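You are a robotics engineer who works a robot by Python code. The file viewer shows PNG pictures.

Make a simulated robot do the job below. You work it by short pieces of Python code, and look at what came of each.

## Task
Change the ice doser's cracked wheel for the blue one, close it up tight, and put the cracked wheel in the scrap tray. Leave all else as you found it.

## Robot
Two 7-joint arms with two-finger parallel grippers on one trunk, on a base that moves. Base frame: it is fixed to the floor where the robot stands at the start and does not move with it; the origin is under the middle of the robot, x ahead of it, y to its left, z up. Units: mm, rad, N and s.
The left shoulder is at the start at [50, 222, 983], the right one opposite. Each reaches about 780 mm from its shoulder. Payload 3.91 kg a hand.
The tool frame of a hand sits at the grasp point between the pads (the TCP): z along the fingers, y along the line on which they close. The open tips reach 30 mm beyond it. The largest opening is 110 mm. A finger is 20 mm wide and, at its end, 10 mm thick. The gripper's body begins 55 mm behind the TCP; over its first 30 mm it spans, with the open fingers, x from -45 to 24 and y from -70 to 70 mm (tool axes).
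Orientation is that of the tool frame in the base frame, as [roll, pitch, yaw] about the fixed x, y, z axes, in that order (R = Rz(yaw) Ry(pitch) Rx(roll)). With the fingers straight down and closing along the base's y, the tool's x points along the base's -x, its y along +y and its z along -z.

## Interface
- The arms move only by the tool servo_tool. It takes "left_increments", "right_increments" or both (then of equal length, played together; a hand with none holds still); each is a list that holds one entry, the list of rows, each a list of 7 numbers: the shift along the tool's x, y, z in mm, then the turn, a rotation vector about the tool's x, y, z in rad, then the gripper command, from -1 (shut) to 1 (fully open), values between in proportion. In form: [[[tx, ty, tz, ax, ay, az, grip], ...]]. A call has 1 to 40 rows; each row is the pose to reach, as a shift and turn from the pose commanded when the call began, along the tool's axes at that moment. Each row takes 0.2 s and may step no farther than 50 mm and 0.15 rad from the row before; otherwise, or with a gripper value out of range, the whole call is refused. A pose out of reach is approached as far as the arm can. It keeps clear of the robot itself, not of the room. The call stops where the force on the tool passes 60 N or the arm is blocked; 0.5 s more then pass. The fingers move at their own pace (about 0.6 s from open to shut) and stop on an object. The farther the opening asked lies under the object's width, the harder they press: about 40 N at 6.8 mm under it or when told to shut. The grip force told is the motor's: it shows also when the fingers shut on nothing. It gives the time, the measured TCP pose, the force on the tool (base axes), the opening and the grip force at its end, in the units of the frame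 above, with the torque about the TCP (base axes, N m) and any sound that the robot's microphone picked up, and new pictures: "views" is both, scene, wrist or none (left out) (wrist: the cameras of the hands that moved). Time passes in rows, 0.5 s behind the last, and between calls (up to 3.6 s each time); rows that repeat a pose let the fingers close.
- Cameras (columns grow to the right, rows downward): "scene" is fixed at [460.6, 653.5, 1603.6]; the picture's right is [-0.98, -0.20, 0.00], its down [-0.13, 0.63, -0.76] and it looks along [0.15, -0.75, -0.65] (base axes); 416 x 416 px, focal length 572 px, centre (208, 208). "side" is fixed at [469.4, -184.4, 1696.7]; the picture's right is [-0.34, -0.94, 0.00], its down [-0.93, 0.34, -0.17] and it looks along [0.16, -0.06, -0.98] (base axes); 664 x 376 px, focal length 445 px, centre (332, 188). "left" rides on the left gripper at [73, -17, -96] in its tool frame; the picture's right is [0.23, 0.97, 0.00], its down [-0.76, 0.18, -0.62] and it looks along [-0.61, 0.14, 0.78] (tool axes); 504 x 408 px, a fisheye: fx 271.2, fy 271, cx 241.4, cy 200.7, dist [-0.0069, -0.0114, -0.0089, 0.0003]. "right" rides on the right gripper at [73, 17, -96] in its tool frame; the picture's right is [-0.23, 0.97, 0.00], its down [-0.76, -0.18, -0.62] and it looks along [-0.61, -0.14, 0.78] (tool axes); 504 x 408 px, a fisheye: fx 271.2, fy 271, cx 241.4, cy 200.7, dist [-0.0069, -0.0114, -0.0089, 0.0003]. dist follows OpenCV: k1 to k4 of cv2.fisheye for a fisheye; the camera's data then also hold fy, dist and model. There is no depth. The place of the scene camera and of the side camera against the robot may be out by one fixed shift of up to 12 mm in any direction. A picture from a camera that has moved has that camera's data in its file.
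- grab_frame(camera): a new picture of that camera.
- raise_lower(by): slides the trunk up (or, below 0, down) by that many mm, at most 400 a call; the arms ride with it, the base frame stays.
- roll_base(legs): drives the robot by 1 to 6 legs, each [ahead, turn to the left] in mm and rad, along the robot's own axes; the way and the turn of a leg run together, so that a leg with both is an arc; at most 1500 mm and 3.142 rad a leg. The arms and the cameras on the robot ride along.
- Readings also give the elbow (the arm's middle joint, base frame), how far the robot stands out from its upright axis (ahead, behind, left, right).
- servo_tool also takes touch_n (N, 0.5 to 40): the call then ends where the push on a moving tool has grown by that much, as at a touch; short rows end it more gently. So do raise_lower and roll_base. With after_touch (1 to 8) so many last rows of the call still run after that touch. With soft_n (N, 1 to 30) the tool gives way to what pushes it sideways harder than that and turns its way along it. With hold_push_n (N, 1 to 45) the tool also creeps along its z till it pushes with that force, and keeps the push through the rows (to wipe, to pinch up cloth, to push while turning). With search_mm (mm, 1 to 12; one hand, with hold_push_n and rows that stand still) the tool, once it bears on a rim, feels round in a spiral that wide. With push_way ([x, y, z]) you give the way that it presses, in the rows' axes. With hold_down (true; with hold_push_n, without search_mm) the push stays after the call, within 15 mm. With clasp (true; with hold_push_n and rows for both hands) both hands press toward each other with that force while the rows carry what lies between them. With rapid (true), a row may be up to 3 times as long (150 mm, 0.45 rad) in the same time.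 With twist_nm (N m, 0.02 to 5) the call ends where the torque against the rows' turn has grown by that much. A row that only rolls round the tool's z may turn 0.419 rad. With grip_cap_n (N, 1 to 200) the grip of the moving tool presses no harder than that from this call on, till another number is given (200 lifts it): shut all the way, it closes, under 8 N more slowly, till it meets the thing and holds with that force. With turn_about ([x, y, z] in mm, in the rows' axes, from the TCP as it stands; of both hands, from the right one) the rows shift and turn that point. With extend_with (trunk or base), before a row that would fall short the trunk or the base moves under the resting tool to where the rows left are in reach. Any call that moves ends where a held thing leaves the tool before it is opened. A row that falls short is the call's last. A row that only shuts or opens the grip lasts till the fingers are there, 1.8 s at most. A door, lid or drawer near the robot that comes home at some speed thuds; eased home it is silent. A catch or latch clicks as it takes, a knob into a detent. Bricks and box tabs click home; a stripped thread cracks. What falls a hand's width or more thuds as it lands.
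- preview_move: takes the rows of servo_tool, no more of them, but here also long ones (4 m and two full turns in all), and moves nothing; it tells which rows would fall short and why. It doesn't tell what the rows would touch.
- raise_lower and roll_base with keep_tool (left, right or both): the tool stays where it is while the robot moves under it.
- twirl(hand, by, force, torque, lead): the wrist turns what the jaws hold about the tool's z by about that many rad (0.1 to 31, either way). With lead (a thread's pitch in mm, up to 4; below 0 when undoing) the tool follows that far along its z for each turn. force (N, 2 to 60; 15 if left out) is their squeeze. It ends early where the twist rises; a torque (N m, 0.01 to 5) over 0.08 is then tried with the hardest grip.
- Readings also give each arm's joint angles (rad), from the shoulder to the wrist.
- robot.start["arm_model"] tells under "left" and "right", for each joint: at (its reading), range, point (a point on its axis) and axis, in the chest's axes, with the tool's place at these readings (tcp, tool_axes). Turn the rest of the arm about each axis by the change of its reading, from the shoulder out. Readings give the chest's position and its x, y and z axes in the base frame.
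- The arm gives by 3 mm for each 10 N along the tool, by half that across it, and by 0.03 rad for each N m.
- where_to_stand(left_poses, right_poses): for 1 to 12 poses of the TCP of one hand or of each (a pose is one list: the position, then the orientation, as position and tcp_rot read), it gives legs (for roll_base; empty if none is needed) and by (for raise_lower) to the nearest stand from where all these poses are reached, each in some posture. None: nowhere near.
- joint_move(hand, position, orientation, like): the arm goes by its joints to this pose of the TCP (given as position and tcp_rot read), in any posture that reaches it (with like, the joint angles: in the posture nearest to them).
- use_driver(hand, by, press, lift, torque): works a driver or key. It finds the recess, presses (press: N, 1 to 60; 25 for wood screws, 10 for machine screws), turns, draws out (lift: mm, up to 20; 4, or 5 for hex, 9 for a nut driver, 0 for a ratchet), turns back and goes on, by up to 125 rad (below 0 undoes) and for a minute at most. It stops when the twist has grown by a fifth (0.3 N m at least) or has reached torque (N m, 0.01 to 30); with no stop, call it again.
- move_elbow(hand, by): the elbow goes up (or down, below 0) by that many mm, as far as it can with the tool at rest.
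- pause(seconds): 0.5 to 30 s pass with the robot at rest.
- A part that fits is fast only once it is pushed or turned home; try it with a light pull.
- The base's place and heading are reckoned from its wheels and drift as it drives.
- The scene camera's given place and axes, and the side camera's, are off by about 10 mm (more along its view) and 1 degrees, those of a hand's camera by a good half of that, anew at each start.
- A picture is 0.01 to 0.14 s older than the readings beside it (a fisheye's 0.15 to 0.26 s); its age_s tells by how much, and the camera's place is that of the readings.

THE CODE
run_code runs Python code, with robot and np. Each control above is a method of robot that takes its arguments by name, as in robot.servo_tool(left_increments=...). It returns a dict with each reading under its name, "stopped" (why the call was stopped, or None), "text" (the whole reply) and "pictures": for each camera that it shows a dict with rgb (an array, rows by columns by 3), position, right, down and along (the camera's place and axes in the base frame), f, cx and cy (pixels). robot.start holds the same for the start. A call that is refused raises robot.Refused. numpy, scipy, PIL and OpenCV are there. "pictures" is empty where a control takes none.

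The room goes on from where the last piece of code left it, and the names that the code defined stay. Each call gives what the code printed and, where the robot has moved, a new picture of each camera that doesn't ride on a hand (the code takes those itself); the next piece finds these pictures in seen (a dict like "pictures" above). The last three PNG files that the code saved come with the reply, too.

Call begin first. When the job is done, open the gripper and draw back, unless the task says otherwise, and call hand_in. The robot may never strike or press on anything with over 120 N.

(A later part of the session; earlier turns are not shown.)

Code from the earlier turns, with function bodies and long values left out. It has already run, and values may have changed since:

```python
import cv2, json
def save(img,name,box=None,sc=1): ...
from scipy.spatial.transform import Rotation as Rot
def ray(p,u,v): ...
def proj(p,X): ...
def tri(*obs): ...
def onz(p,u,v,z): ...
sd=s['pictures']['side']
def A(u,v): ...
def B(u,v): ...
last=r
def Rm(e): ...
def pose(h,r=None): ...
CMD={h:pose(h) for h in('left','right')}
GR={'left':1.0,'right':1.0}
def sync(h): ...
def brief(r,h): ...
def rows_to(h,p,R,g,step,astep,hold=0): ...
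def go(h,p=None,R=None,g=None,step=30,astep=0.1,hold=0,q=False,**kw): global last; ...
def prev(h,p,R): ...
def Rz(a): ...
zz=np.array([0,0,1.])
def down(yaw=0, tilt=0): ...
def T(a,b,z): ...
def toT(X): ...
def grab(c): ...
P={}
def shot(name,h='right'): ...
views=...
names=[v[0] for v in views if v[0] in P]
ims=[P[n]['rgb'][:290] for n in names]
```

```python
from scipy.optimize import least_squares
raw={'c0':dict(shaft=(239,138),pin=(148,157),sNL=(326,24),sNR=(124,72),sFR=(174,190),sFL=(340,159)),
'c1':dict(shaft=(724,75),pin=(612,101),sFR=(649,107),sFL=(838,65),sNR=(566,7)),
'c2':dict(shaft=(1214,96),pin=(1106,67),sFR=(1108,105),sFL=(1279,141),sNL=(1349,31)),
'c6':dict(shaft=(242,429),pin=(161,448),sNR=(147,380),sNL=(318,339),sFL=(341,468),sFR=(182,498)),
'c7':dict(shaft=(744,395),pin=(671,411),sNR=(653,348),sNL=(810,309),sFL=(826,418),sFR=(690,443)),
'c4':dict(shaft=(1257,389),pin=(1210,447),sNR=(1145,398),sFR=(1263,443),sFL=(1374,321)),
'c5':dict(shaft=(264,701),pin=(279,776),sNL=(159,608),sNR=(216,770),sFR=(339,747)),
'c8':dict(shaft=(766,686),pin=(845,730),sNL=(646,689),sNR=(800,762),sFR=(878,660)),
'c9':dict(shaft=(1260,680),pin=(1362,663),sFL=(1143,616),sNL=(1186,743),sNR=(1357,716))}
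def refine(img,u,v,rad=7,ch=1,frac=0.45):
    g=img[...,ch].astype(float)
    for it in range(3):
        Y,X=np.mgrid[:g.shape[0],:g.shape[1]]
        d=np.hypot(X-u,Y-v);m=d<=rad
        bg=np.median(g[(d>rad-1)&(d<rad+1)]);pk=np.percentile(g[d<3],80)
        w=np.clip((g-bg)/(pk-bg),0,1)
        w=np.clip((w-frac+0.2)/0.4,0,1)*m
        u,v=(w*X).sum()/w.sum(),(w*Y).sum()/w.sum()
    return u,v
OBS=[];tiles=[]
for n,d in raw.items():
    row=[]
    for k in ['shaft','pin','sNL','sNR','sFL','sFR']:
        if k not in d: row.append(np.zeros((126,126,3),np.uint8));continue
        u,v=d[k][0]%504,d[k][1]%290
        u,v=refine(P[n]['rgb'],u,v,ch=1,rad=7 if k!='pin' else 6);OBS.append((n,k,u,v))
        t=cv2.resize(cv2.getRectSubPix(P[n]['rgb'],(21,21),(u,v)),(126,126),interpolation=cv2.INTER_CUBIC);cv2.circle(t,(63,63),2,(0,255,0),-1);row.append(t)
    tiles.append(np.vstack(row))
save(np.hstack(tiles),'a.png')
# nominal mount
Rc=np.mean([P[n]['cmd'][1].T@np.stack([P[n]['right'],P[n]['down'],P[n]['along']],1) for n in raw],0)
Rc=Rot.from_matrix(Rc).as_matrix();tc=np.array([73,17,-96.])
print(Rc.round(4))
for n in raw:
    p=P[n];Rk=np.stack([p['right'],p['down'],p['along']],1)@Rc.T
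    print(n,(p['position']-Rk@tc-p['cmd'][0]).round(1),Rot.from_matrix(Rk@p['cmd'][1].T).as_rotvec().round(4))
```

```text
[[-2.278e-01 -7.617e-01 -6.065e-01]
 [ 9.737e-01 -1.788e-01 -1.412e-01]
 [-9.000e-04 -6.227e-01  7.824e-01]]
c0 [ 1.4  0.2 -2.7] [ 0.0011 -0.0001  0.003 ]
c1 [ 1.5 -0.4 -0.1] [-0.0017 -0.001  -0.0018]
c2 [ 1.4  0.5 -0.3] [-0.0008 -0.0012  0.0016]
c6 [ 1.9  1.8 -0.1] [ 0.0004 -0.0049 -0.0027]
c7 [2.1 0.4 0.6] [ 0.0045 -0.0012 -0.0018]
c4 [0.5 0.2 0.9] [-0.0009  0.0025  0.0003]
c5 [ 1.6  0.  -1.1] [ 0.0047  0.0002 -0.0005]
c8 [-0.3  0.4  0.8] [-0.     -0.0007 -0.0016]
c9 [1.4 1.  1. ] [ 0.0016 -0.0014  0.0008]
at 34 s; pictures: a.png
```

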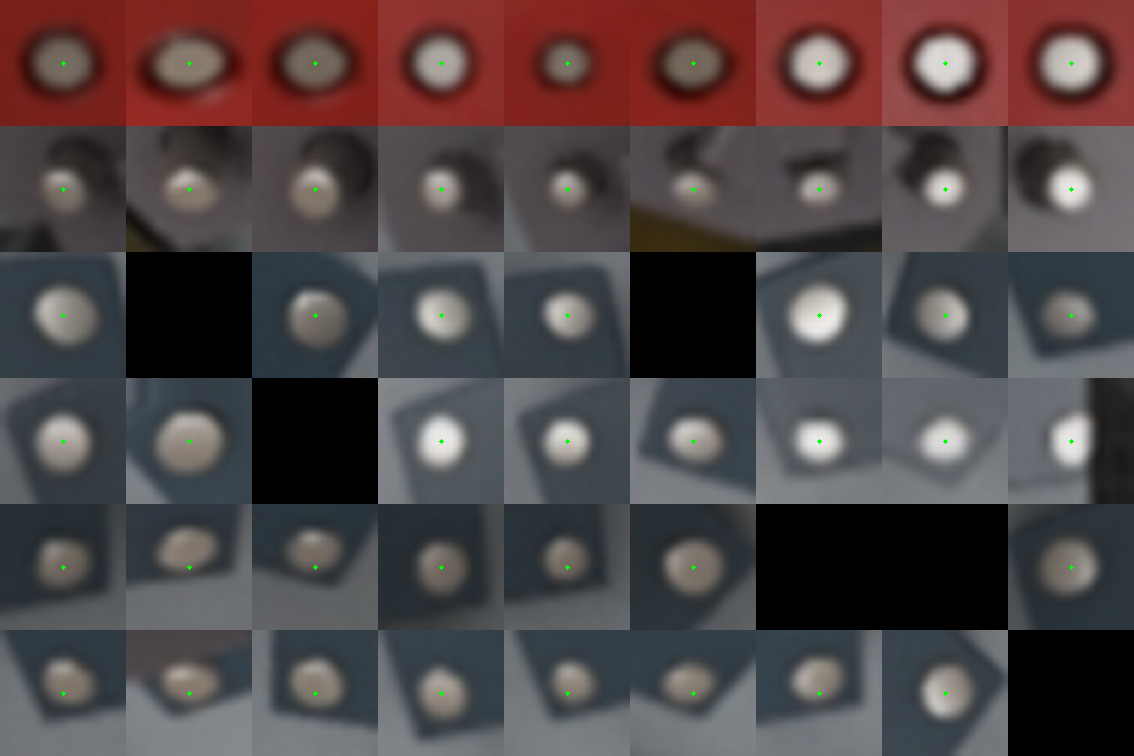

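```python
def blob(img,u,v,ch=0,R=8):
    S=6;t=cv2.resize(cv2.getRectSubPix(img,(2*R+1,2*R+1),(float(u),float(v))),None,fx=S,fy=S,interpolation=cv2.INTER_CUBIC)[...,ch].astype(float)
    c=(t.shape[0]-1)/2;Y,X=np.mgrid[:t.shape[0],:t.shape[1]];d=np.hypot(X-c,Y-c)/S
    pk=np.percentile(t[d<2.2],40);bg=np.percentile(t[(d>4.5)&(d<7)],30)
    n_,lab=cv2.connectedComponents((t>(pk+bg)/2).astype(np.uint8));m=lab==lab[int(c),int(c)]
    if m.sum()/S/S>130: return None
    return u+(X[m].mean()-c)/S,v+(Y[m].mean()-c)/S
OBS=[]
for n,d in raw.items():
    for k in d:
        if (n,k)==('c9','sNR'):continue
        u,v=d[k][0]%504,d[k][1]%290
        b=blob(P[n]['rgb'],u,v,ch=1 if k=='shaft' else 0)
        if b is None: print('skip',n,k);continue
        OBS.append((n,k,*b))
def tcp_est(p):
    Rk=Rot.from_matrix(np.stack([p['right'],p['down'],p['along']],1)@Rc.T).as_matrix()
    pk=p['position']-Rk@tc
    pm,Rm_=p['tcp'];pc,Rc_=p['cmd']
    pos=0.3*pk+0.3*pm+0.4*(pc+BIAS)
    rv=0.3*Rot.from_matrix(Rk@Rc_.T).as_rotvec()+0.3*Rot.from_matrix(Rm_@Rc_.T).as_rotvec()
    return pos,Rot.from_rotvec(rv).as_matrix()@Rc_
BIAS=np.array([1.2,0.5,-0.2])
def cam(p,mount,dp=np.zeros(6),est=None):
    pos,R=est or tcp_est(p)
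    pos=pos+dp[:3];R=Rot.from_rotvec(dp[3:]).as_matrix()@R
    C=R@Rot.from_rotvec(mount[3:6]).as_matrix()@Rc
    q=dict(p);q.update(position=pos+R@(tc+mount[:3]),right=C[:,0],down=C[:,1],along=C[:,2]);return q
keys=['shaft','pin','sNL','sNR','sFL','sFR'];vs=list(raw)
EST={n:tcp_est(P[n]) for n in vs}
X0=np.array([tri(*[(P[n],u,v) for n,k2,u,v in OBS if k2==k])[0] for k in keys])
def res(x):
    m=x[:6];X=x[6:24].reshape(6,3);dp=x[24:].reshape(-1,6)
    cs={n:cam(P[n],m,dp[i],EST[n]) for i,n in enumerate(vs)}
    r=[(proj(cs[n],X[keys.index(k)])[0]-[u,v])/0.35 for n,k,u,v in OBS]
    return np.concatenate([np.ravel(r),m[:3]/5,m[3:]/0.012,(dp[:,:3]/0.5).ravel(),(dp[:,3:]/0.0015).ravel()])
f=least_squares(res,np.concatenate([np.zeros(6),X0.ravel(),np.zeros(6*len(vs))]),x_scale='jac',loss='soft_l1')
MOUNT=f.x[:6];XX=dict(zip(keys,f.x[6:24].reshape(6,3)))
cov=np.linalg.inv(f.jac.T@f.jac);sg=np.sqrt(np.diag(cov))
print('mount',MOUNT.round(4),sg[:6].round(4));print('rms px',np.sqrt(np.mean(f.fun[:2*len(OBS)]**2))*.35)
for i,k in enumerate(keys):print(k,XX[k].round(1),toT(XX[k]),sg[6+3*i:9+3*i].round(2))
print(f.x[24:].reshape(-1,6).round(4))
CC={n:cam(P[n],MOUNT,f.x[24:].reshape(-1,6)[i],EST[n]) for i,n in enumerate(vs)}
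```

```text
skip c6 pin
mount [-5.0501e+00 -4.2012e+00  2.7617e+00  3.7000e-03 -5.2000e-03 -1.1200e-02] [0.9163 0.522  1.4427 0.0015 0.0022 0.0044]
rms px 0.18569518573443802
shaft [ 653.9 -253.8  828.5] [ 13.6  -5.8 828.5] [0.27 0.26 1.32]
pin [ 637.  -328.7  820.1] [ 14.8 -82.5 820.1] [0.48 0.96 1.39]
sNL [ 607.6 -155.3  775.2] [-54.6  79.  775.2] [0.62 1.01 1.79]
sNR [ 570.1 -323.6  776. ] [-51.3 -93.4 776. ] [0.96 0.98 1.79]
sFL [ 737.1 -184.   775.7] [ 78.   81.7 775.7] [1.06 0.78 1.78]
sFR [ 699.6 -352.7  775.4] [ 81.4 -91.1 775.4] [0.78 1.26 1.81]
[[-1.199e-01  2.833e-01 -4.942e-01  3.000e-04 -0.000e+00  2.000e-04]
 [-2.527e-01  7.100e-03  4.894e-01 -6.000e-04  7.000e-04  4.000e-04]
 [ 1.878e-01  3.773e-01 -2.235e-01  4.000e-04 -1.000e-04  1.000e-04]
 [-1.485e-01 -2.382e-01  2.886e-01 -5.000e-04  2.000e-04 -5.000e-04]
 [ 3.611e-01  8.230e-02  3.610e-02  2.000e-04 -6.000e-04 -1.000e-04]
 [-3.972e-01 -1.912e-01 -8.797e-01  1.000e-04 -1.000e-04 -3.000e-04]
 [ 9.300e-03 -4.363e-01  3.831e-01 -2.000e-04  2.000e-04  8.000e-04]
 [ 1.453e-01  3.040e-02  1.954e-01  1.000e-04 -2.000e-04 -8.000e-04]
 [ 1.906e-01  5.650e-02 -1.364e-01  2.000e-04 -1.000e-04  1.000e-04]]
at 34 s; pictures: none, as the robot has not moved
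```

```python
HD=-0.219;D0=np.array([653.9,-253.8,0.])
nn=np.array([np.cos(HD),np.sin(HD),0]);ll=np.array([-np.sin(HD),np.cos(HD),0])
def draw(c,polys,sc=4,box=None,col=(0,255,0)):
    img=c['rgb'];box=box or (0,0,img.shape[1],img.shape[0])
    im=cv2.resize(img[box[1]:box[3],box[0]:box[2]],None,fx=sc,fy=sc,interpolation=cv2.INTER_CUBIC)
    for pl in polys:
        uv=(proj(c,pl)-box[:2]+.5)*sc-.5
        if len(uv)==1: cv2.circle(im,tuple(np.round(uv[0]).astype(int).tolist()),2,col,-1)
        else: cv2.polylines(im,[np.round(uv*16).astype(np.int32)],False,col,1,cv2.LINE_AA,4)
    return im
def ortho(c,z,ctr=(0,0),half=(60,110),sc=4,grid=0):
    a=ctr[0]+half[0]-np.arange(2*half[0]*sc)/sc;b=ctr[1]+half[1]-np.arange(2*half[1]*sc)/sc
    Bb,Aa=np.meshgrid(b,a);X=D0+Aa[...,None]*nn+Bb[...,None]*ll+z*zz
    uv=proj(c,X.reshape(-1,3)).reshape(*Aa.shape,2).astype(np.float32)
    im=cv2.remap(c['rgb'],uv[...,0],uv[...,1],cv2.INTER_CUBIC)
    if grid:
        for v in range(int(np.ceil(a.min()/grid))*grid,int(a.max())+1,grid):
            y=int(round((a[0]-v)*sc));cv2.line(im,(0,y),(8,y),(0,255,0),1);cv2.putText(im,str(v),(10,y+4),0,.4,(0,255,0))
        for v in range(int(np.ceil(b.min()/grid))*grid,int(b.max())+1,grid):
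            x=int(round((b[0]-v)*sc));cv2.line(im,(x,0),(x,8),(0,255,0),1);cv2.putText(im,str(v),(x-10,20),0,.4,(0,255,0))
    return im
pos,R=EST['c0']
fin=[np.array([pos+R@np.array(v) for v in [(10,y,-10),(10,y,30),(-10,y,30),(-10,y,-10)]]) for y in(55,-55)]
save(draw(CC['c0'],fin,4,(90,90,430,250)),'a.png')
save(draw(CC['c1'],[],5,(60,0,340,130)),'b.png')
save(draw(CC['c4'],[],6,(150,0,350,180)),'c.png')
```

```text
at 34 s; pictures: a.png, b.png, c.png
```

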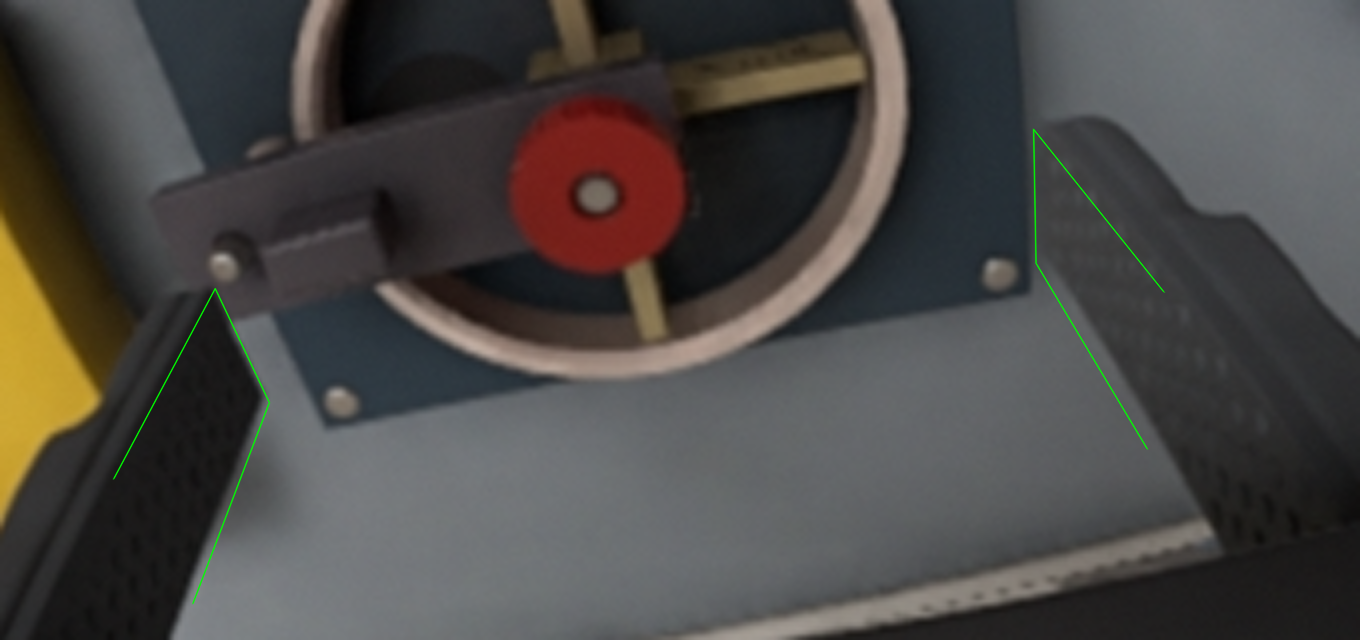

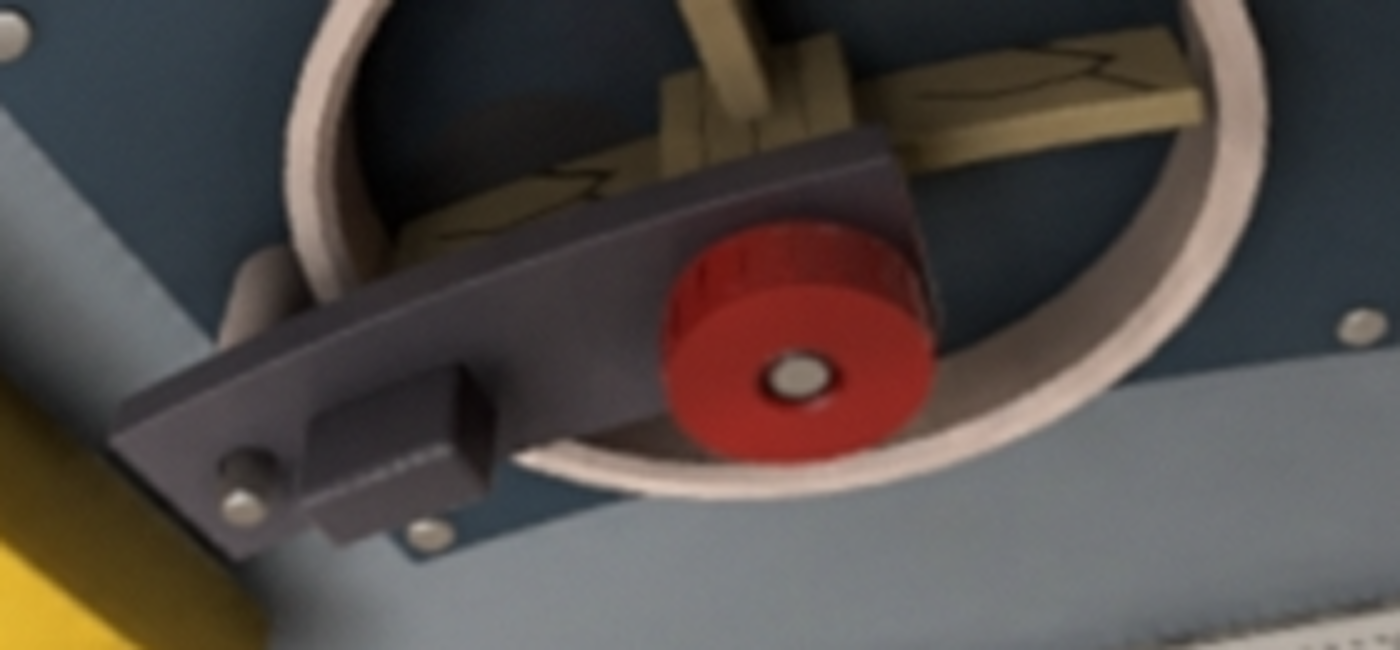

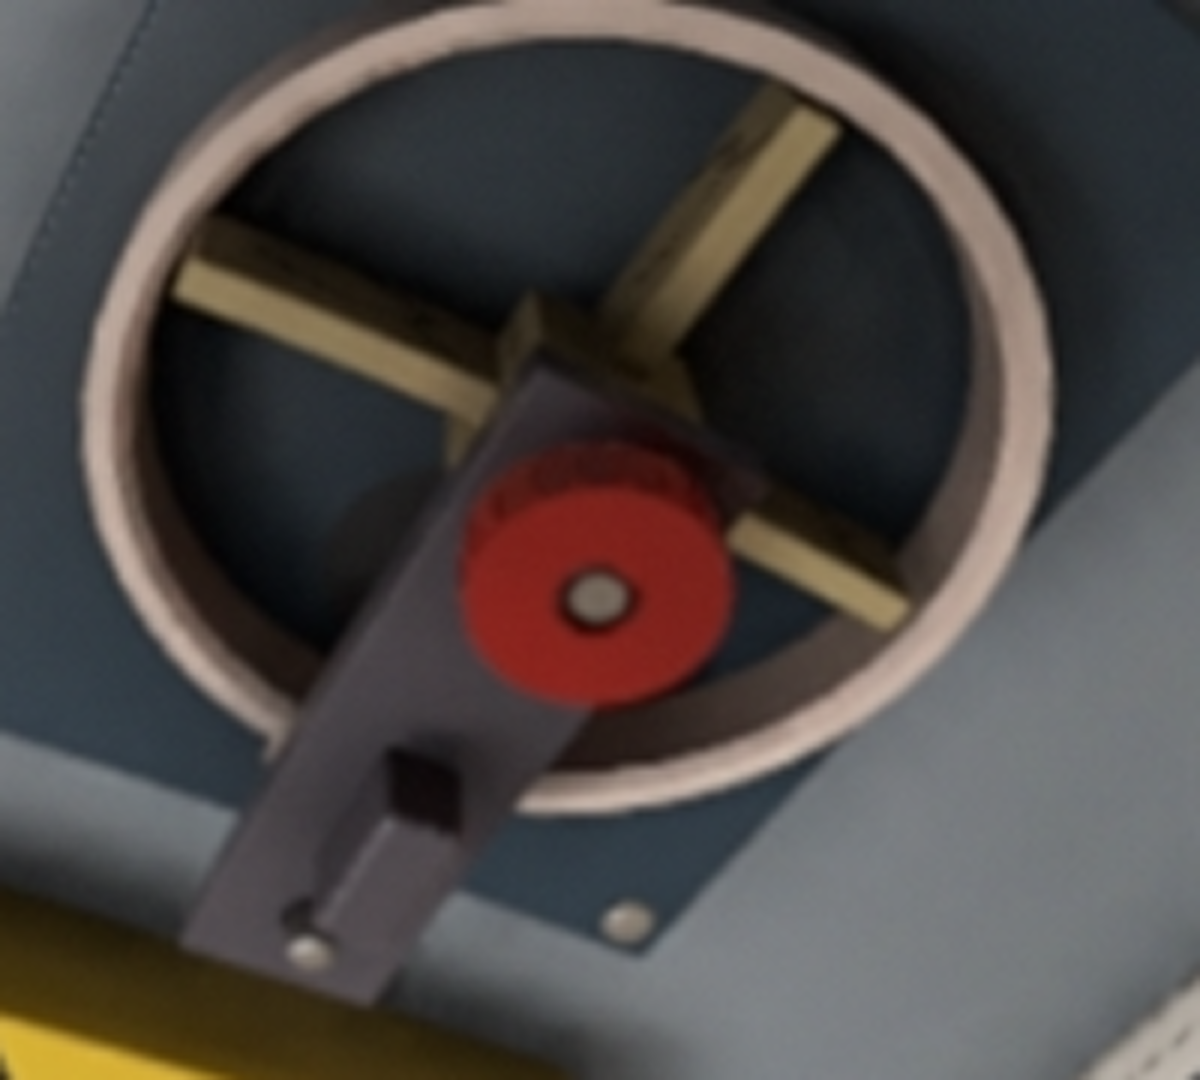

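```python
def px(c,box,sc):return lambda u,v:(c,box[0]+(u+.5)/sc-.5,box[1]+(v+.5)/sc-.5)
a0=px(CC['c0'],(90,90),4);a1=px(CC['c1'],(60,0),5);a4=px(CC['c4'],(150,0),6)
def tt(n,*o):
    X,e=tri(*o);print(n,toT(X),e)
tt('bridge NR',a0(155,207),a1(112,440),a4(182,940))
tt('bridge NL',a0(663,70),a1(888,150),a4(537,368))
tt('handle NL',a0(370,222),a1(452,448),a4(388,818))
tt('handle NR',a0(262,250),a1(300,505))
tt('handle base NL',a0(380,190),a1(463,365),a4(388,750))
tt('blade tip',a0(865,55),a1(1200,88),a4(800,105))
tt('blade tip bottom',a0(848,30),a1(1167,27))
tt('hub bottom NL',a0(640,33),a1(835,35),a4(533,290))
save(np.vstack([ortho(CC['c0'],828,(0,-30),(30,80),7,10),ortho(CC['c9'],828,(0,-30),(30,80),7,10)]),'a.png')
save(np.vstack([ortho(CC['c0'],812,(0,-30),(30,80),7,10),ortho(CC['c9'],812,(0,-30),(30,80),7,10)]),'b.png')
```

```text
bridge NR [-15.2 -89.6 812.6] [0.9, 0.5, 0.6]
bridge NL [-15.1  15.4 810.6] [1.0, 0.5, 0.6]
handle NL [ -5.4 -40.8 828.9] [0.1, 0.0, 0.1]
handle NR [ -5.5 -62.6 829.2] [0.2, 0.2]
handle base NL [ -5.2 -41.2 814.8] [0.5, 0.6, 0.1]
blade tip [ -2.9  55.6 792.1] [0.5, 0.3, 0.3]
blade tip bottom [ -2.9  55.6 775.4] [0.3, 0.3]
hub bottom NL [-11.6  11.6 775.3] [0.3, 0.1, 0.2]
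at 34 s; pictures: a.png, b.png
```

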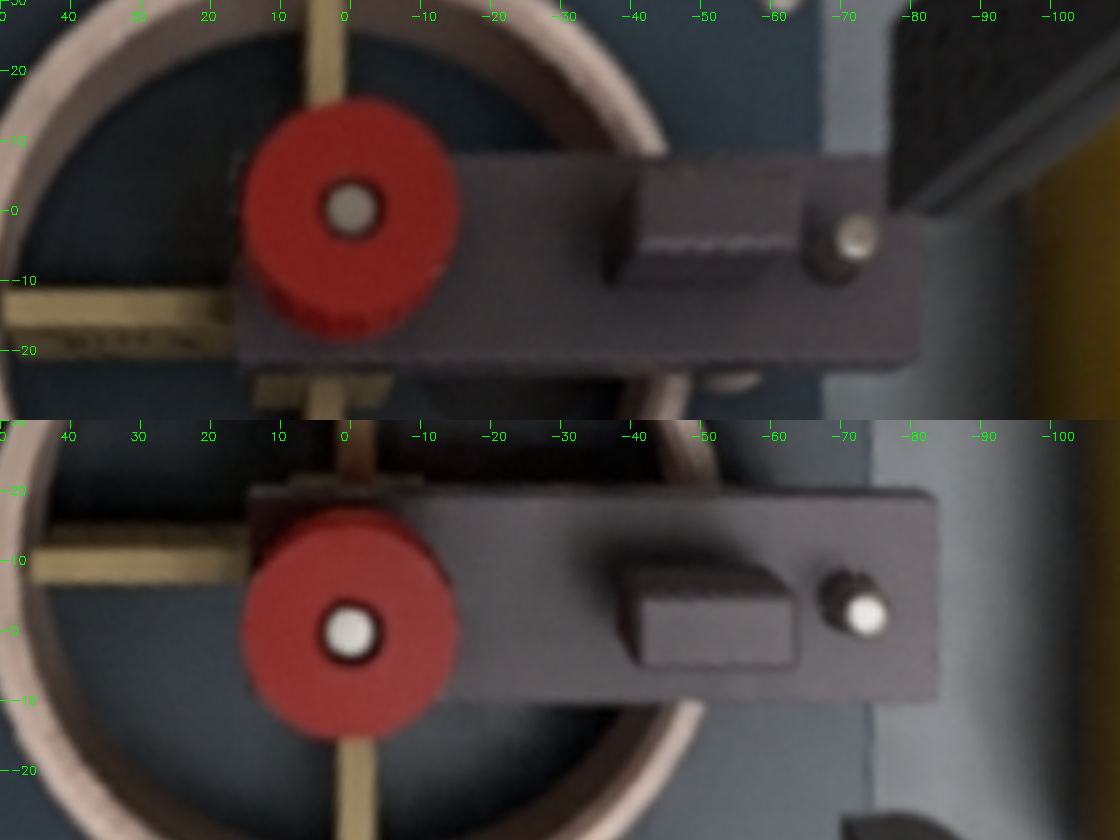

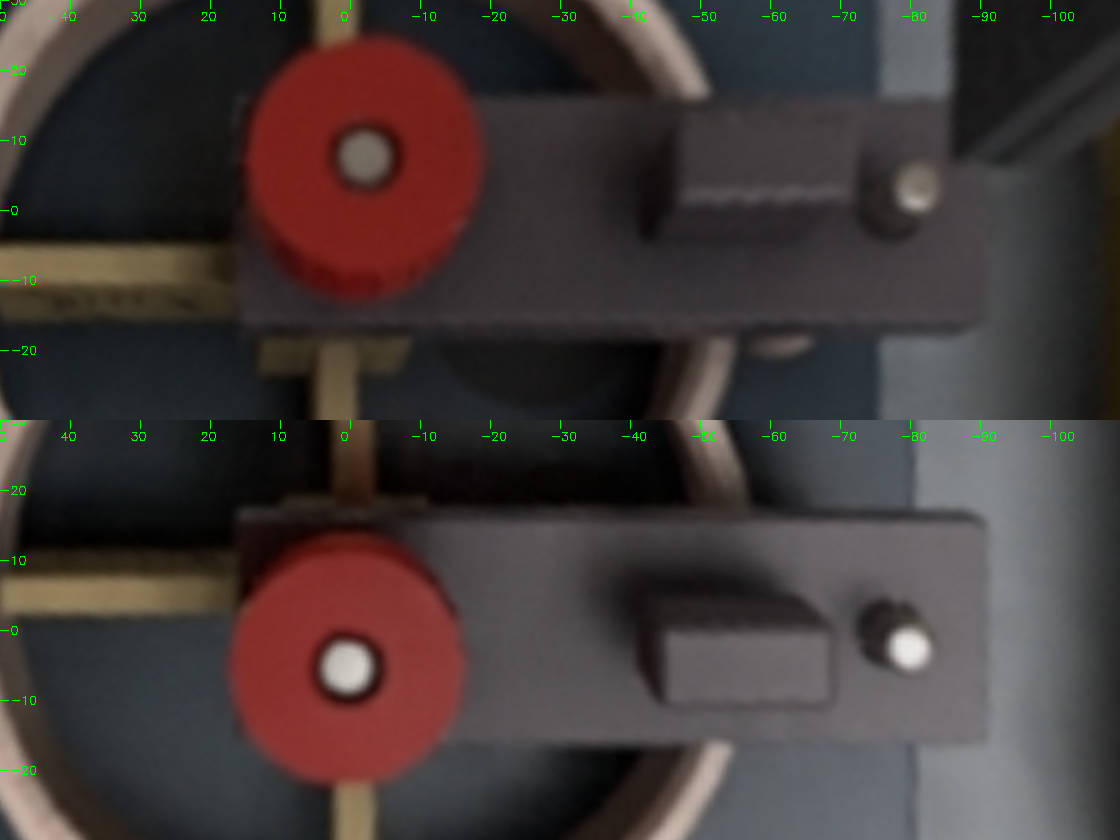

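```python
def W(w):return w/55-1
FE={k:XX[k] for k in XX}
def locate(name,use=None,verbose=True,h='right'):
    p=P[name] if name in P and use=='old' else shot(name)
    est=tcp_est(p);c=cam(p,MOUNT,est=est);ob=[]
    for k in (use if isinstance(use,list) else FE):
        u,v=proj(c,FE[k])[0]
        if not(8<u<495 and 6<v<270):continue
        b=(u,v)
        for it in range(2):
            b=blob(p['rgb'],*b,ch=1 if k=='shaft' else 0)
            if b is None:break
        if b is None or np.hypot(b[0]-u,b[1]-v)>4.5:continue
        ob.append((k,*b))
    def rs(d):
        cc=cam(p,MOUNT,d,est)
        return np.concatenate([np.ravel([(proj(cc,FE[k])[0]-[u,v])/0.3 for k,u,v in ob]),d[:3]/0.6,d[3:]/0.0015])
    f=least_squares(rs,np.zeros(6),x_scale=[1,1,1,.003,.003,.003],loss='soft_l1')
    c=cam(p,MOUNT,f.x,est);pos=est[0]+f.x[:3];R=Rot.from_rotvec(f.x[3:]).as_matrix()@est[1]
    c['T']=(pos,R);CC[name]=c
    if verbose:print(name,'feat',[(o[0],round(float(np.hypot(*f.fun[2*i:2*i+2])*.3),1)) for i,o in enumerate(ob)],'TCP',toT(pos),'tip',toT(pos+R[:,2]*25),'cmd',toT(p['cmd'][0]),'dR',Rot.from_matrix(R@p['cmd'][1].T).as_rotvec().round(4))
    return c
go('right',T(0,0,915)-BIAS,down(-np.pi/2),g=W(50),q=True)
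go('right',T(0,0,868)-BIAS,step=15,hold=3)
c=locate('n0');save(c['rgb'],'a.png',None,2.5)
print(last['right_joint angles'])
```

```text
right t 39.6 pos [652.8, -253.4, 867.9] rot [-3.141, 0.001, 1.349] F [0.4, 1.2, -0.2] T [-0.03, 0.04, -0.04] w 50.2 gf 0.0  
n0 feat [('shaft', 0.2), ('pin', 0.2), ('sNL', 0.1)] TCP [-7.000e-01  6.000e-01  8.674e+02] tip [-7.000e-01  6.000e-01  8.424e+02] cmd [-1.100e+00 -7.000e-01  8.682e+02] dR [-0.0006  0.0004 -0.0006]
[1.854, 0.337, -2.051, 1.412, -1.23, 1.25, -0.635]
at 40 s; pictures: scene, side, a.png
```

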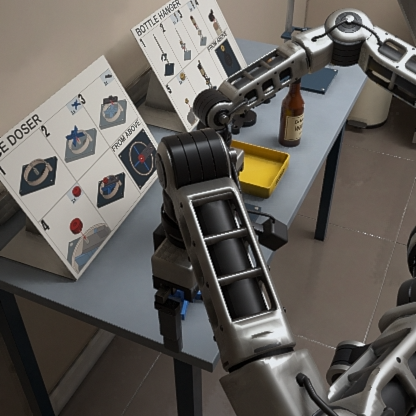

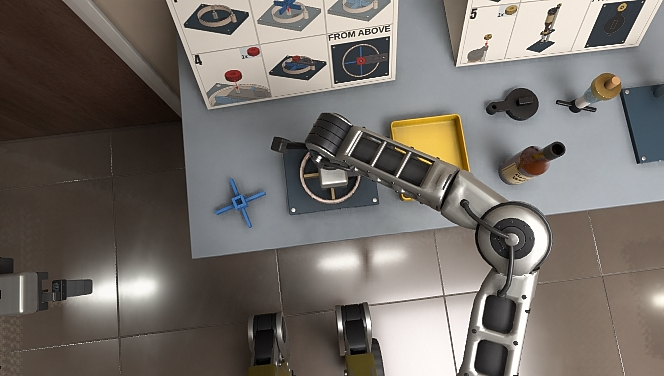

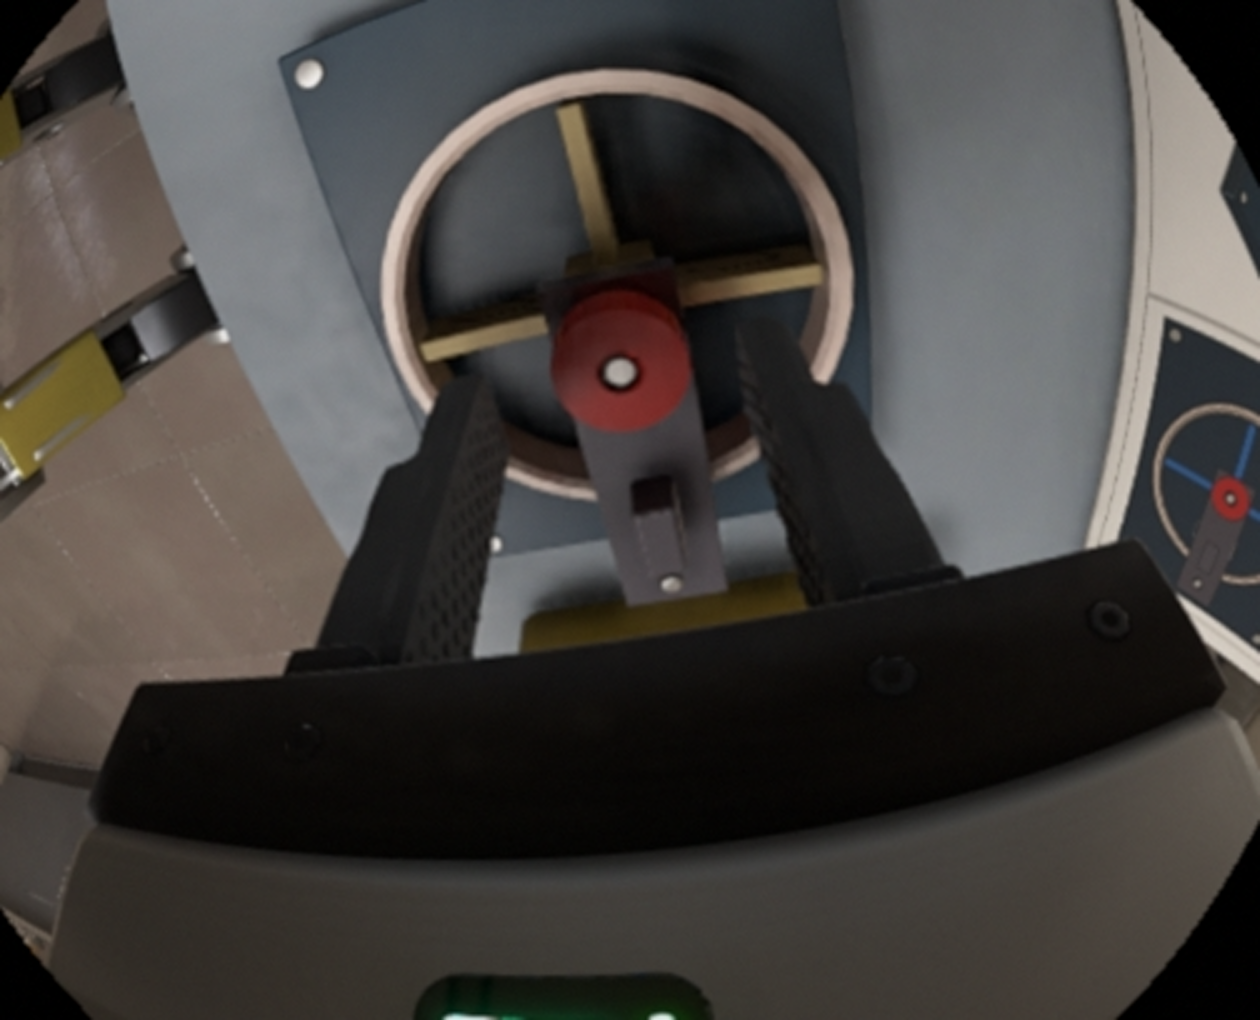

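```python
np.set_printoptions(suppress=True)
NB=T(-0.6,-1.1,0)   # commanded xy over the shaft
go('right',NB+846.5*zz,step=6,touch_n=6)
go('right',g=-1,hold=5)
c=locate('n1');save(c['rgb'],'a.png',None,2.5)
for i in range(3):
    r=go('right',R=down(-np.pi/2+0.15*(i+1)),astep=0.04,hold=2)
```

```text
right t 40.9 pos [655.1, -253.4, 846.4] rot [-3.141, 0.003, 1.349] F [0.3, -0.1, -0.4] T [-0.01, 0.03, 0.0] w 50.2 gf 0.1  
right t 42.5 pos [653.4, -254.0, 847.1] rot [-3.138, 0.001, 1.349] F [-4.3, 0.6, -0.2] T [0.03, 0.04, 0.01] w 27.8 gf 39.5  
n1 feat [('shaft', 0.6), ('sNL', 0.2), ('sFR', 0.4)] TCP [ -0.1  -0.  845.4] tip [ -0.1  -0.1 820.4] cmd [ -0.6  -1.1 846.5] dR [-0.0003  0.0027 -0.0015]
right t 44.2 pos [653.3, -254.0, 847.1] rot [-3.14, -0.001, 1.491] F [0.0, 1.0, -0.7] T [-0.02, -0.01, -0.24] w 27.8 gf 40.3  
right t 45.5 pos [653.3, -254.0, 847.1] rot [-3.138, 0.0, 1.645] F [-0.9, 1.3, -3.4] T [-0.02, -0.02, -0.18] w 27.8 gf 40.2  
right t 46.8 pos [653.4, -254.0, 847.2] rot [-3.138, 0.0, 1.801] F [-0.8, 1.8, -3.3] T [0.0, -0.02, -0.07] w 27.8 gf 39.8
at 47 s; pictures: scene, side, a.png
```

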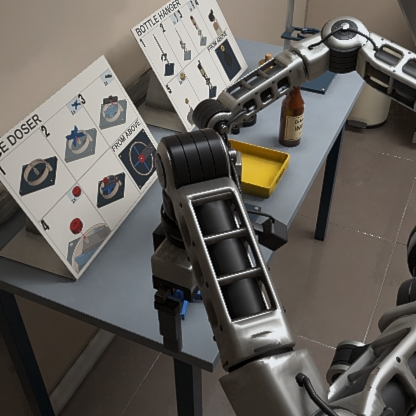

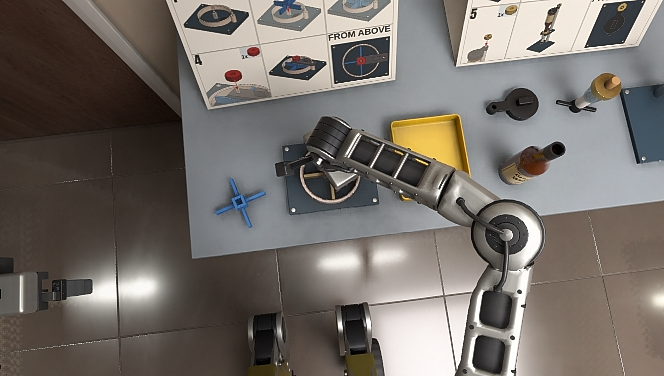

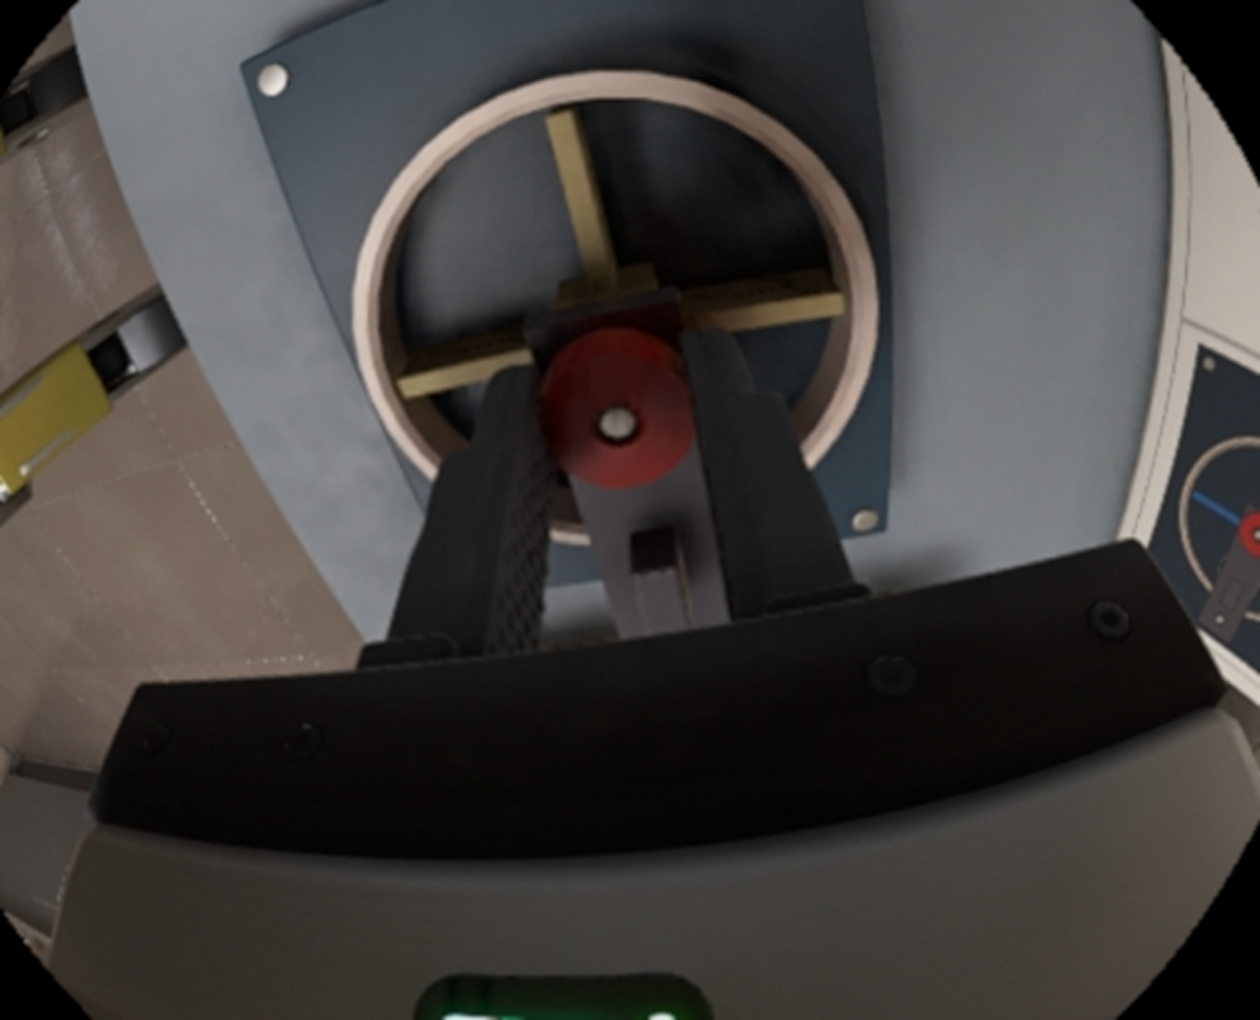

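```python
for y in [-0.8,-0.4,0.0,0.4]:
    r=go('right',R=down(y),astep=0.1,hold=3)
c=locate('n2');save(c['rgb'],'a.png',(120,60,380,280),4)
```

```text
right t 48.3 pos [653.4, -254.0, 847.2] rot [-3.14, -0.003, 2.118] F [-2.0, 2.4, -2.7] T [-0.07, -0.02, -0.06] w 27.8 gf 40.4  
right t 50.0 pos [653.4, -254.0, 847.3] rot [-3.139, -0.004, 2.518] F [-1.3, 2.8, -0.4] T [-0.03, -0.02, -0.03] w 27.8 gf 39.6  
right t 51.5 pos [653.4, -253.9, 847.4] rot [-3.14, 0.0, 2.919] F [-0.7, 0.8, -2.6] T [0.01, 0.0, -0.02] w 27.8 gf 40.4  
right t 53.0 pos [653.4, -253.9, 847.5] rot [-3.14, -0.003, -2.957] F [-1.0, 0.7, -0.3] T [-0.06, 0.0, 0.02] w 27.8 gf 39.7  
n2 feat [('shaft', 0.3), ('pin', 0.1), ('sNL', 0.2), ('sNR', 0.3), ('sFR', 0.2)] TCP [  0.3  -0.2 845.7] tip [  0.3  -0.2 820.7] cmd [ -0.6  -1.1 846.5] dR [-0.0022  0.0001  0.0031]
at 53 s; pictures: scene, side, a.png
```

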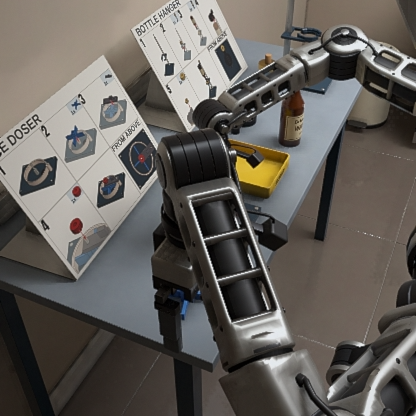

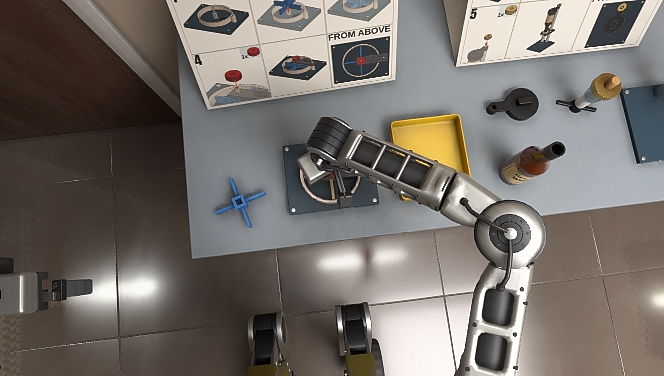

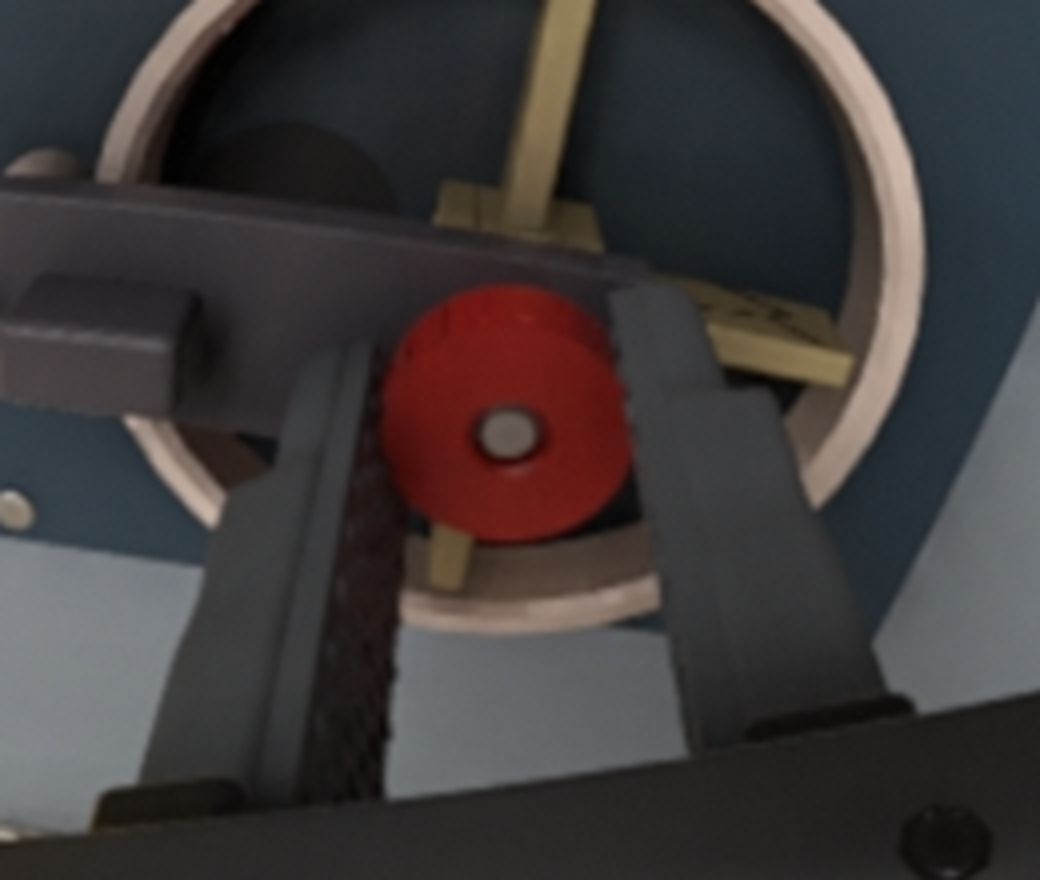

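```python
go('right',g=W(40),hold=1,q=True)
go('right',R=down(-np.pi/2),astep=0.14,q=True)
r=robot.twirl(hand='right',by=-9.4,force=15,lead=-1.25);last=r
print(r['text'])
```

```text
time_s: 106.5
left_position: [577.6, 203.2, 1080.0]
left_tcp_rot: [-3.141, 0.0, 2.902]
left_force: [-0.6, -0.5, 0.2]
left_mean force: [0.11, -0.06, 0.19]
left_torque: [0.03, -0.04, 0.01]
left_gripper_width: 110.2
left_gripper_force: 0.1
left_joint angles: [2.34, 1.285, -1.719, 1.972, -1.114, 2.019, -2.363]
left_elbow: [426.8, 410.0, 1137.6]
right_position: [653.7, -253.8, 847.4]
right_tcp_rot: [3.136, 0.001, 1.324]
right_force: [-0.5, 0.2, 0.2]
right_mean force: [-0.1, 0.02, -0.02]
right_torque: [0.0, -0.02, 0.01]
right_gripper_width: 45.0
right_gripper_force: 0.1
right_joint angles: [1.58, 0.405, -1.686, 1.408, -1.548, 1.459, -0.562]
right_elbow: [430.6, -436.6, 1065.7]
trunk travel left (down, up): [-310.0, 173.0]
robot x, y, heading: [183.1, -44.2, -0.238]
stands out: [559.0, 293.0, 566.0, 386.0]
chest position: [186.3, -44.9, 1068.2]
chest axes: [[0.9715, -0.237, 0.0], [0.237, 0.9715, 0.0], [0.0, 0.0, 1.0]]
fingers rolled: -9.407
strokes: 5
at 107 s; pictures: scene, side
```

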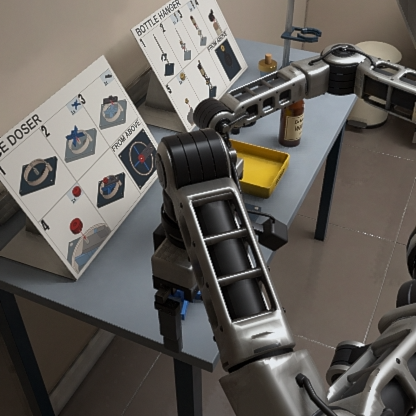

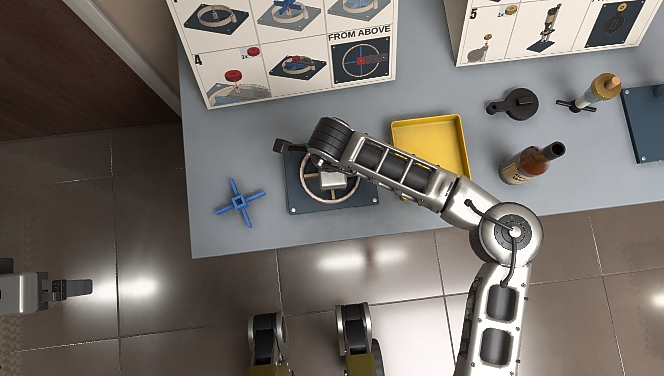

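```python
sync('right');GR['right']=W(45)
go('right',NB+868*zz,down(-np.pi/2),g=W(50),step=10,hold=3)
c=locate('n3',use=['pin','sNL','sNR','sFL','sFR'])
save(np.hstack([draw(CC['n0'],[],7,(205,95,290,185)),draw(c,[],7,(205,95,290,185))]),'a.png')
def redmask(img):
    f=img.astype(float);return (f[...,0]-f[...,1])/(f[...,0]+f[...,1]+10)
def cyl_fit(c,x0,fix={},h=15.,verbose=True):
    # silhouette fit of the red nut: a,b,ztop,radius,height
    S=4;u0,v0=proj(c,T(x0[0],x0[1],x0[2]-7))[0];R=50
    u0,v0=int(u0),int(v0)
    t=cv2.resize(cv2.getRectSubPix(c['rgb'],(2*R+1,2*R+1),(u0,v0)),None,fx=S,fy=S,interpolation=cv2.INTER_CUBIC)
    m=(redmask(cv2.GaussianBlur(t,(0,0),2))>0.22).astype(np.uint8)
    cs,_=cv2.findContours(m,cv2.RETR_EXTERNAL,cv2.CHAIN_APPROX_NONE);k=max(cs,key=cv2.contourArea)[::4,0].astype(float)
    uv=(k+.5)/S-.5+[u0-R,v0-R]
    th=np.linspace(0,2*np.pi,72,endpoint=False)
    def sil(x):
        pts=np.vstack([T(x[0],x[1],z)+x[3]*np.stack([np.cos(th),np.sin(th),0*th],1) for z in(x[2],x[2]-x[4])])
        return proj(c,pts)
    dirs=np.stack([np.cos(th),np.sin(th)],1);sup=(uv@dirs.T).max(0)
    free=[i for i in range(5) if i not in fix]
    def full(y):
        x=np.array(x0,float);x[free]=y
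        for i in fix:x[i]=fix[i]
        return x
    f=least_squares(lambda y:(sil(full(y))@dirs.T).max(0)-sup,np.array(x0,float)[free],loss='soft_l1',f_scale=0.5)
    x=full(f.x)
    if verbose:print('nut',x.round(2),'rms',np.sqrt(np.mean(f.fun**2)).round(2))
    return x
for n in['c0','c1','c4','c9','n0','n3']:cyl_fit(CC[n],[0,0,828,15.5,15],{0:0,1:0})
```

```text
right t 107.8 pos [653.3, -253.1, 868.3] rot [3.141, 0.003, 1.353] F [0.7, -0.5, 0.4] T [-0.03, 0.0, 0.01] w 49.6 gf 0.1  
n3 feat [('pin', 0.0), ('sNL', 0.1)] TCP [ -0.6  -0.3 868.3] tip [ -0.6  -0.4 843.3] cmd [ -0.6  -1.1 868. ] dR [-0.0013  0.0004  0.0019]
nut [  0.     0.   829.06  16.22   9.31] rms 0.33
nut [  0.     0.   828.9   15.83  11.43] rms 0.55
nut [  0.     0.   830.73  15.56  15.72] rms 1.52
nut [  0.     0.   829.02  15.54  18.1 ] rms 2.87
nut [  0.     0.   828.86  15.54  24.07] rms 2.65
nut [  0.     0.   829.03  16.98  26.73] rms 2.41
at 108 s; pictures: scene, side, a.png
```

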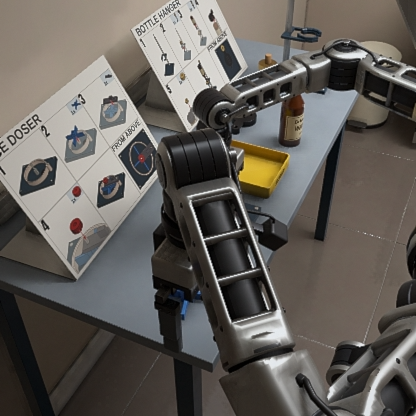

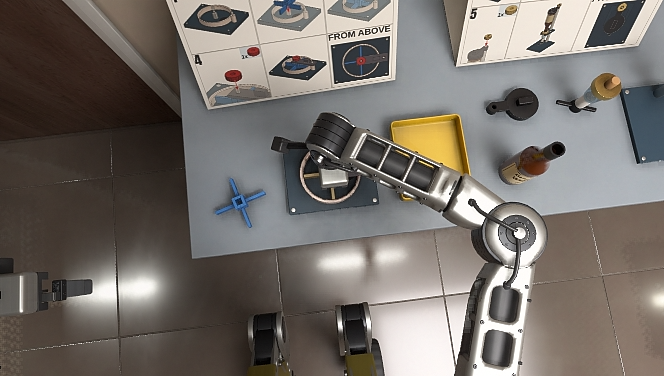

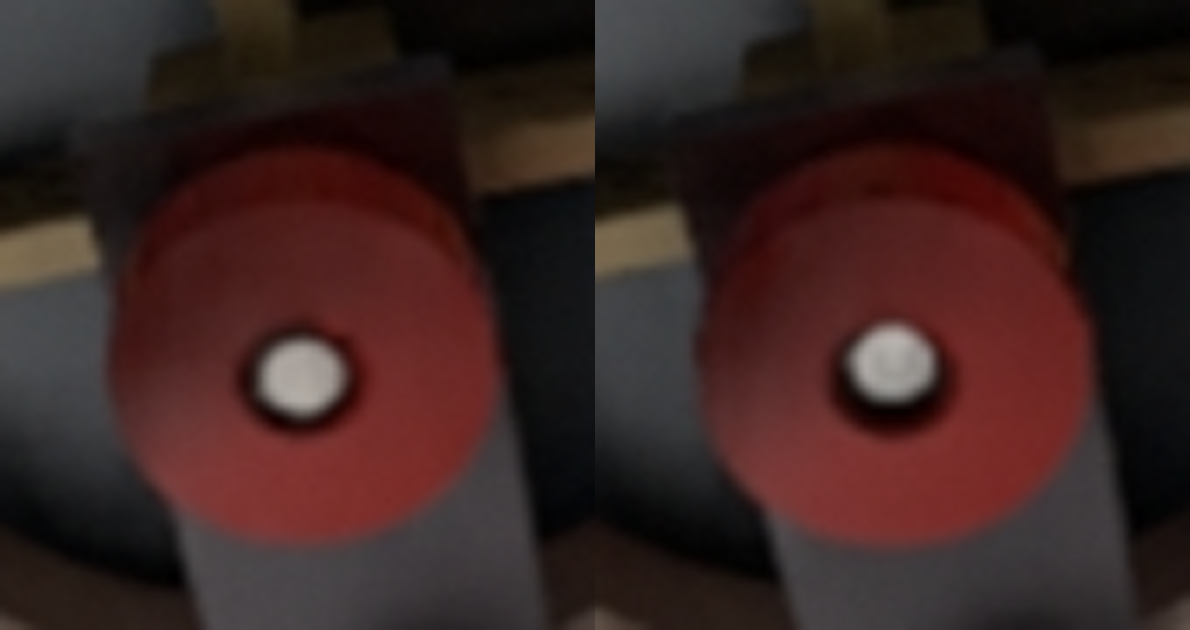

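```python
def tw(**kw):
    global last
    r=robot.twirl(hand='right',**kw);last=r;sync('right');brief(r,'right')
    t=r['text'];print(t[t.find('chest axes'):].split('\n',1)[1],'elbow',r['right_elbow'])
    return r
go('right',NB+848.8*zz,g=W(44),step=6,touch_n=6)
r=tw(by=-15,force=15,lead=-1.25)
c=locate('n4',use=['pin','sNL','sNR','sFL','sFR']);save(c['rgb'],'a.png',(120,60,380,280),4)
```

```text
right t 109.1 pos [653.7, -255.1, 850.2] rot [3.141, 0.003, 1.353] F [0.0, -0.6, -0.2] T [-0.02, -0.01, 0.02] w 44.0 gf 0.1  
right t 171.2 pos [652.8, -252.4, 858.0] rot [-3.131, 0.006, -3.003] F [0.2, 0.1, 0.5] T [-0.01, 0.0, 0.01] w 29.1 gf 12.1 STOP it has come off its thread and is still held
fingers rolled: -14.486
strokes: 6
stopped: it has come off its thread and is still held elbow [432.5, -436.3, 1048.7]
n4 feat [('pin', 0.0), ('sNL', 0.1), ('sNR', 0.2), ('sFR', 0.3)] TCP [ -0.3   0.1 857.8] tip [ -0.1  -0.1 832.8] cmd [ -1.4   1.1 858. ] dR [-0.0006  0.0009  0.0013]
at 171 s; pictures: scene, side, a.png
```

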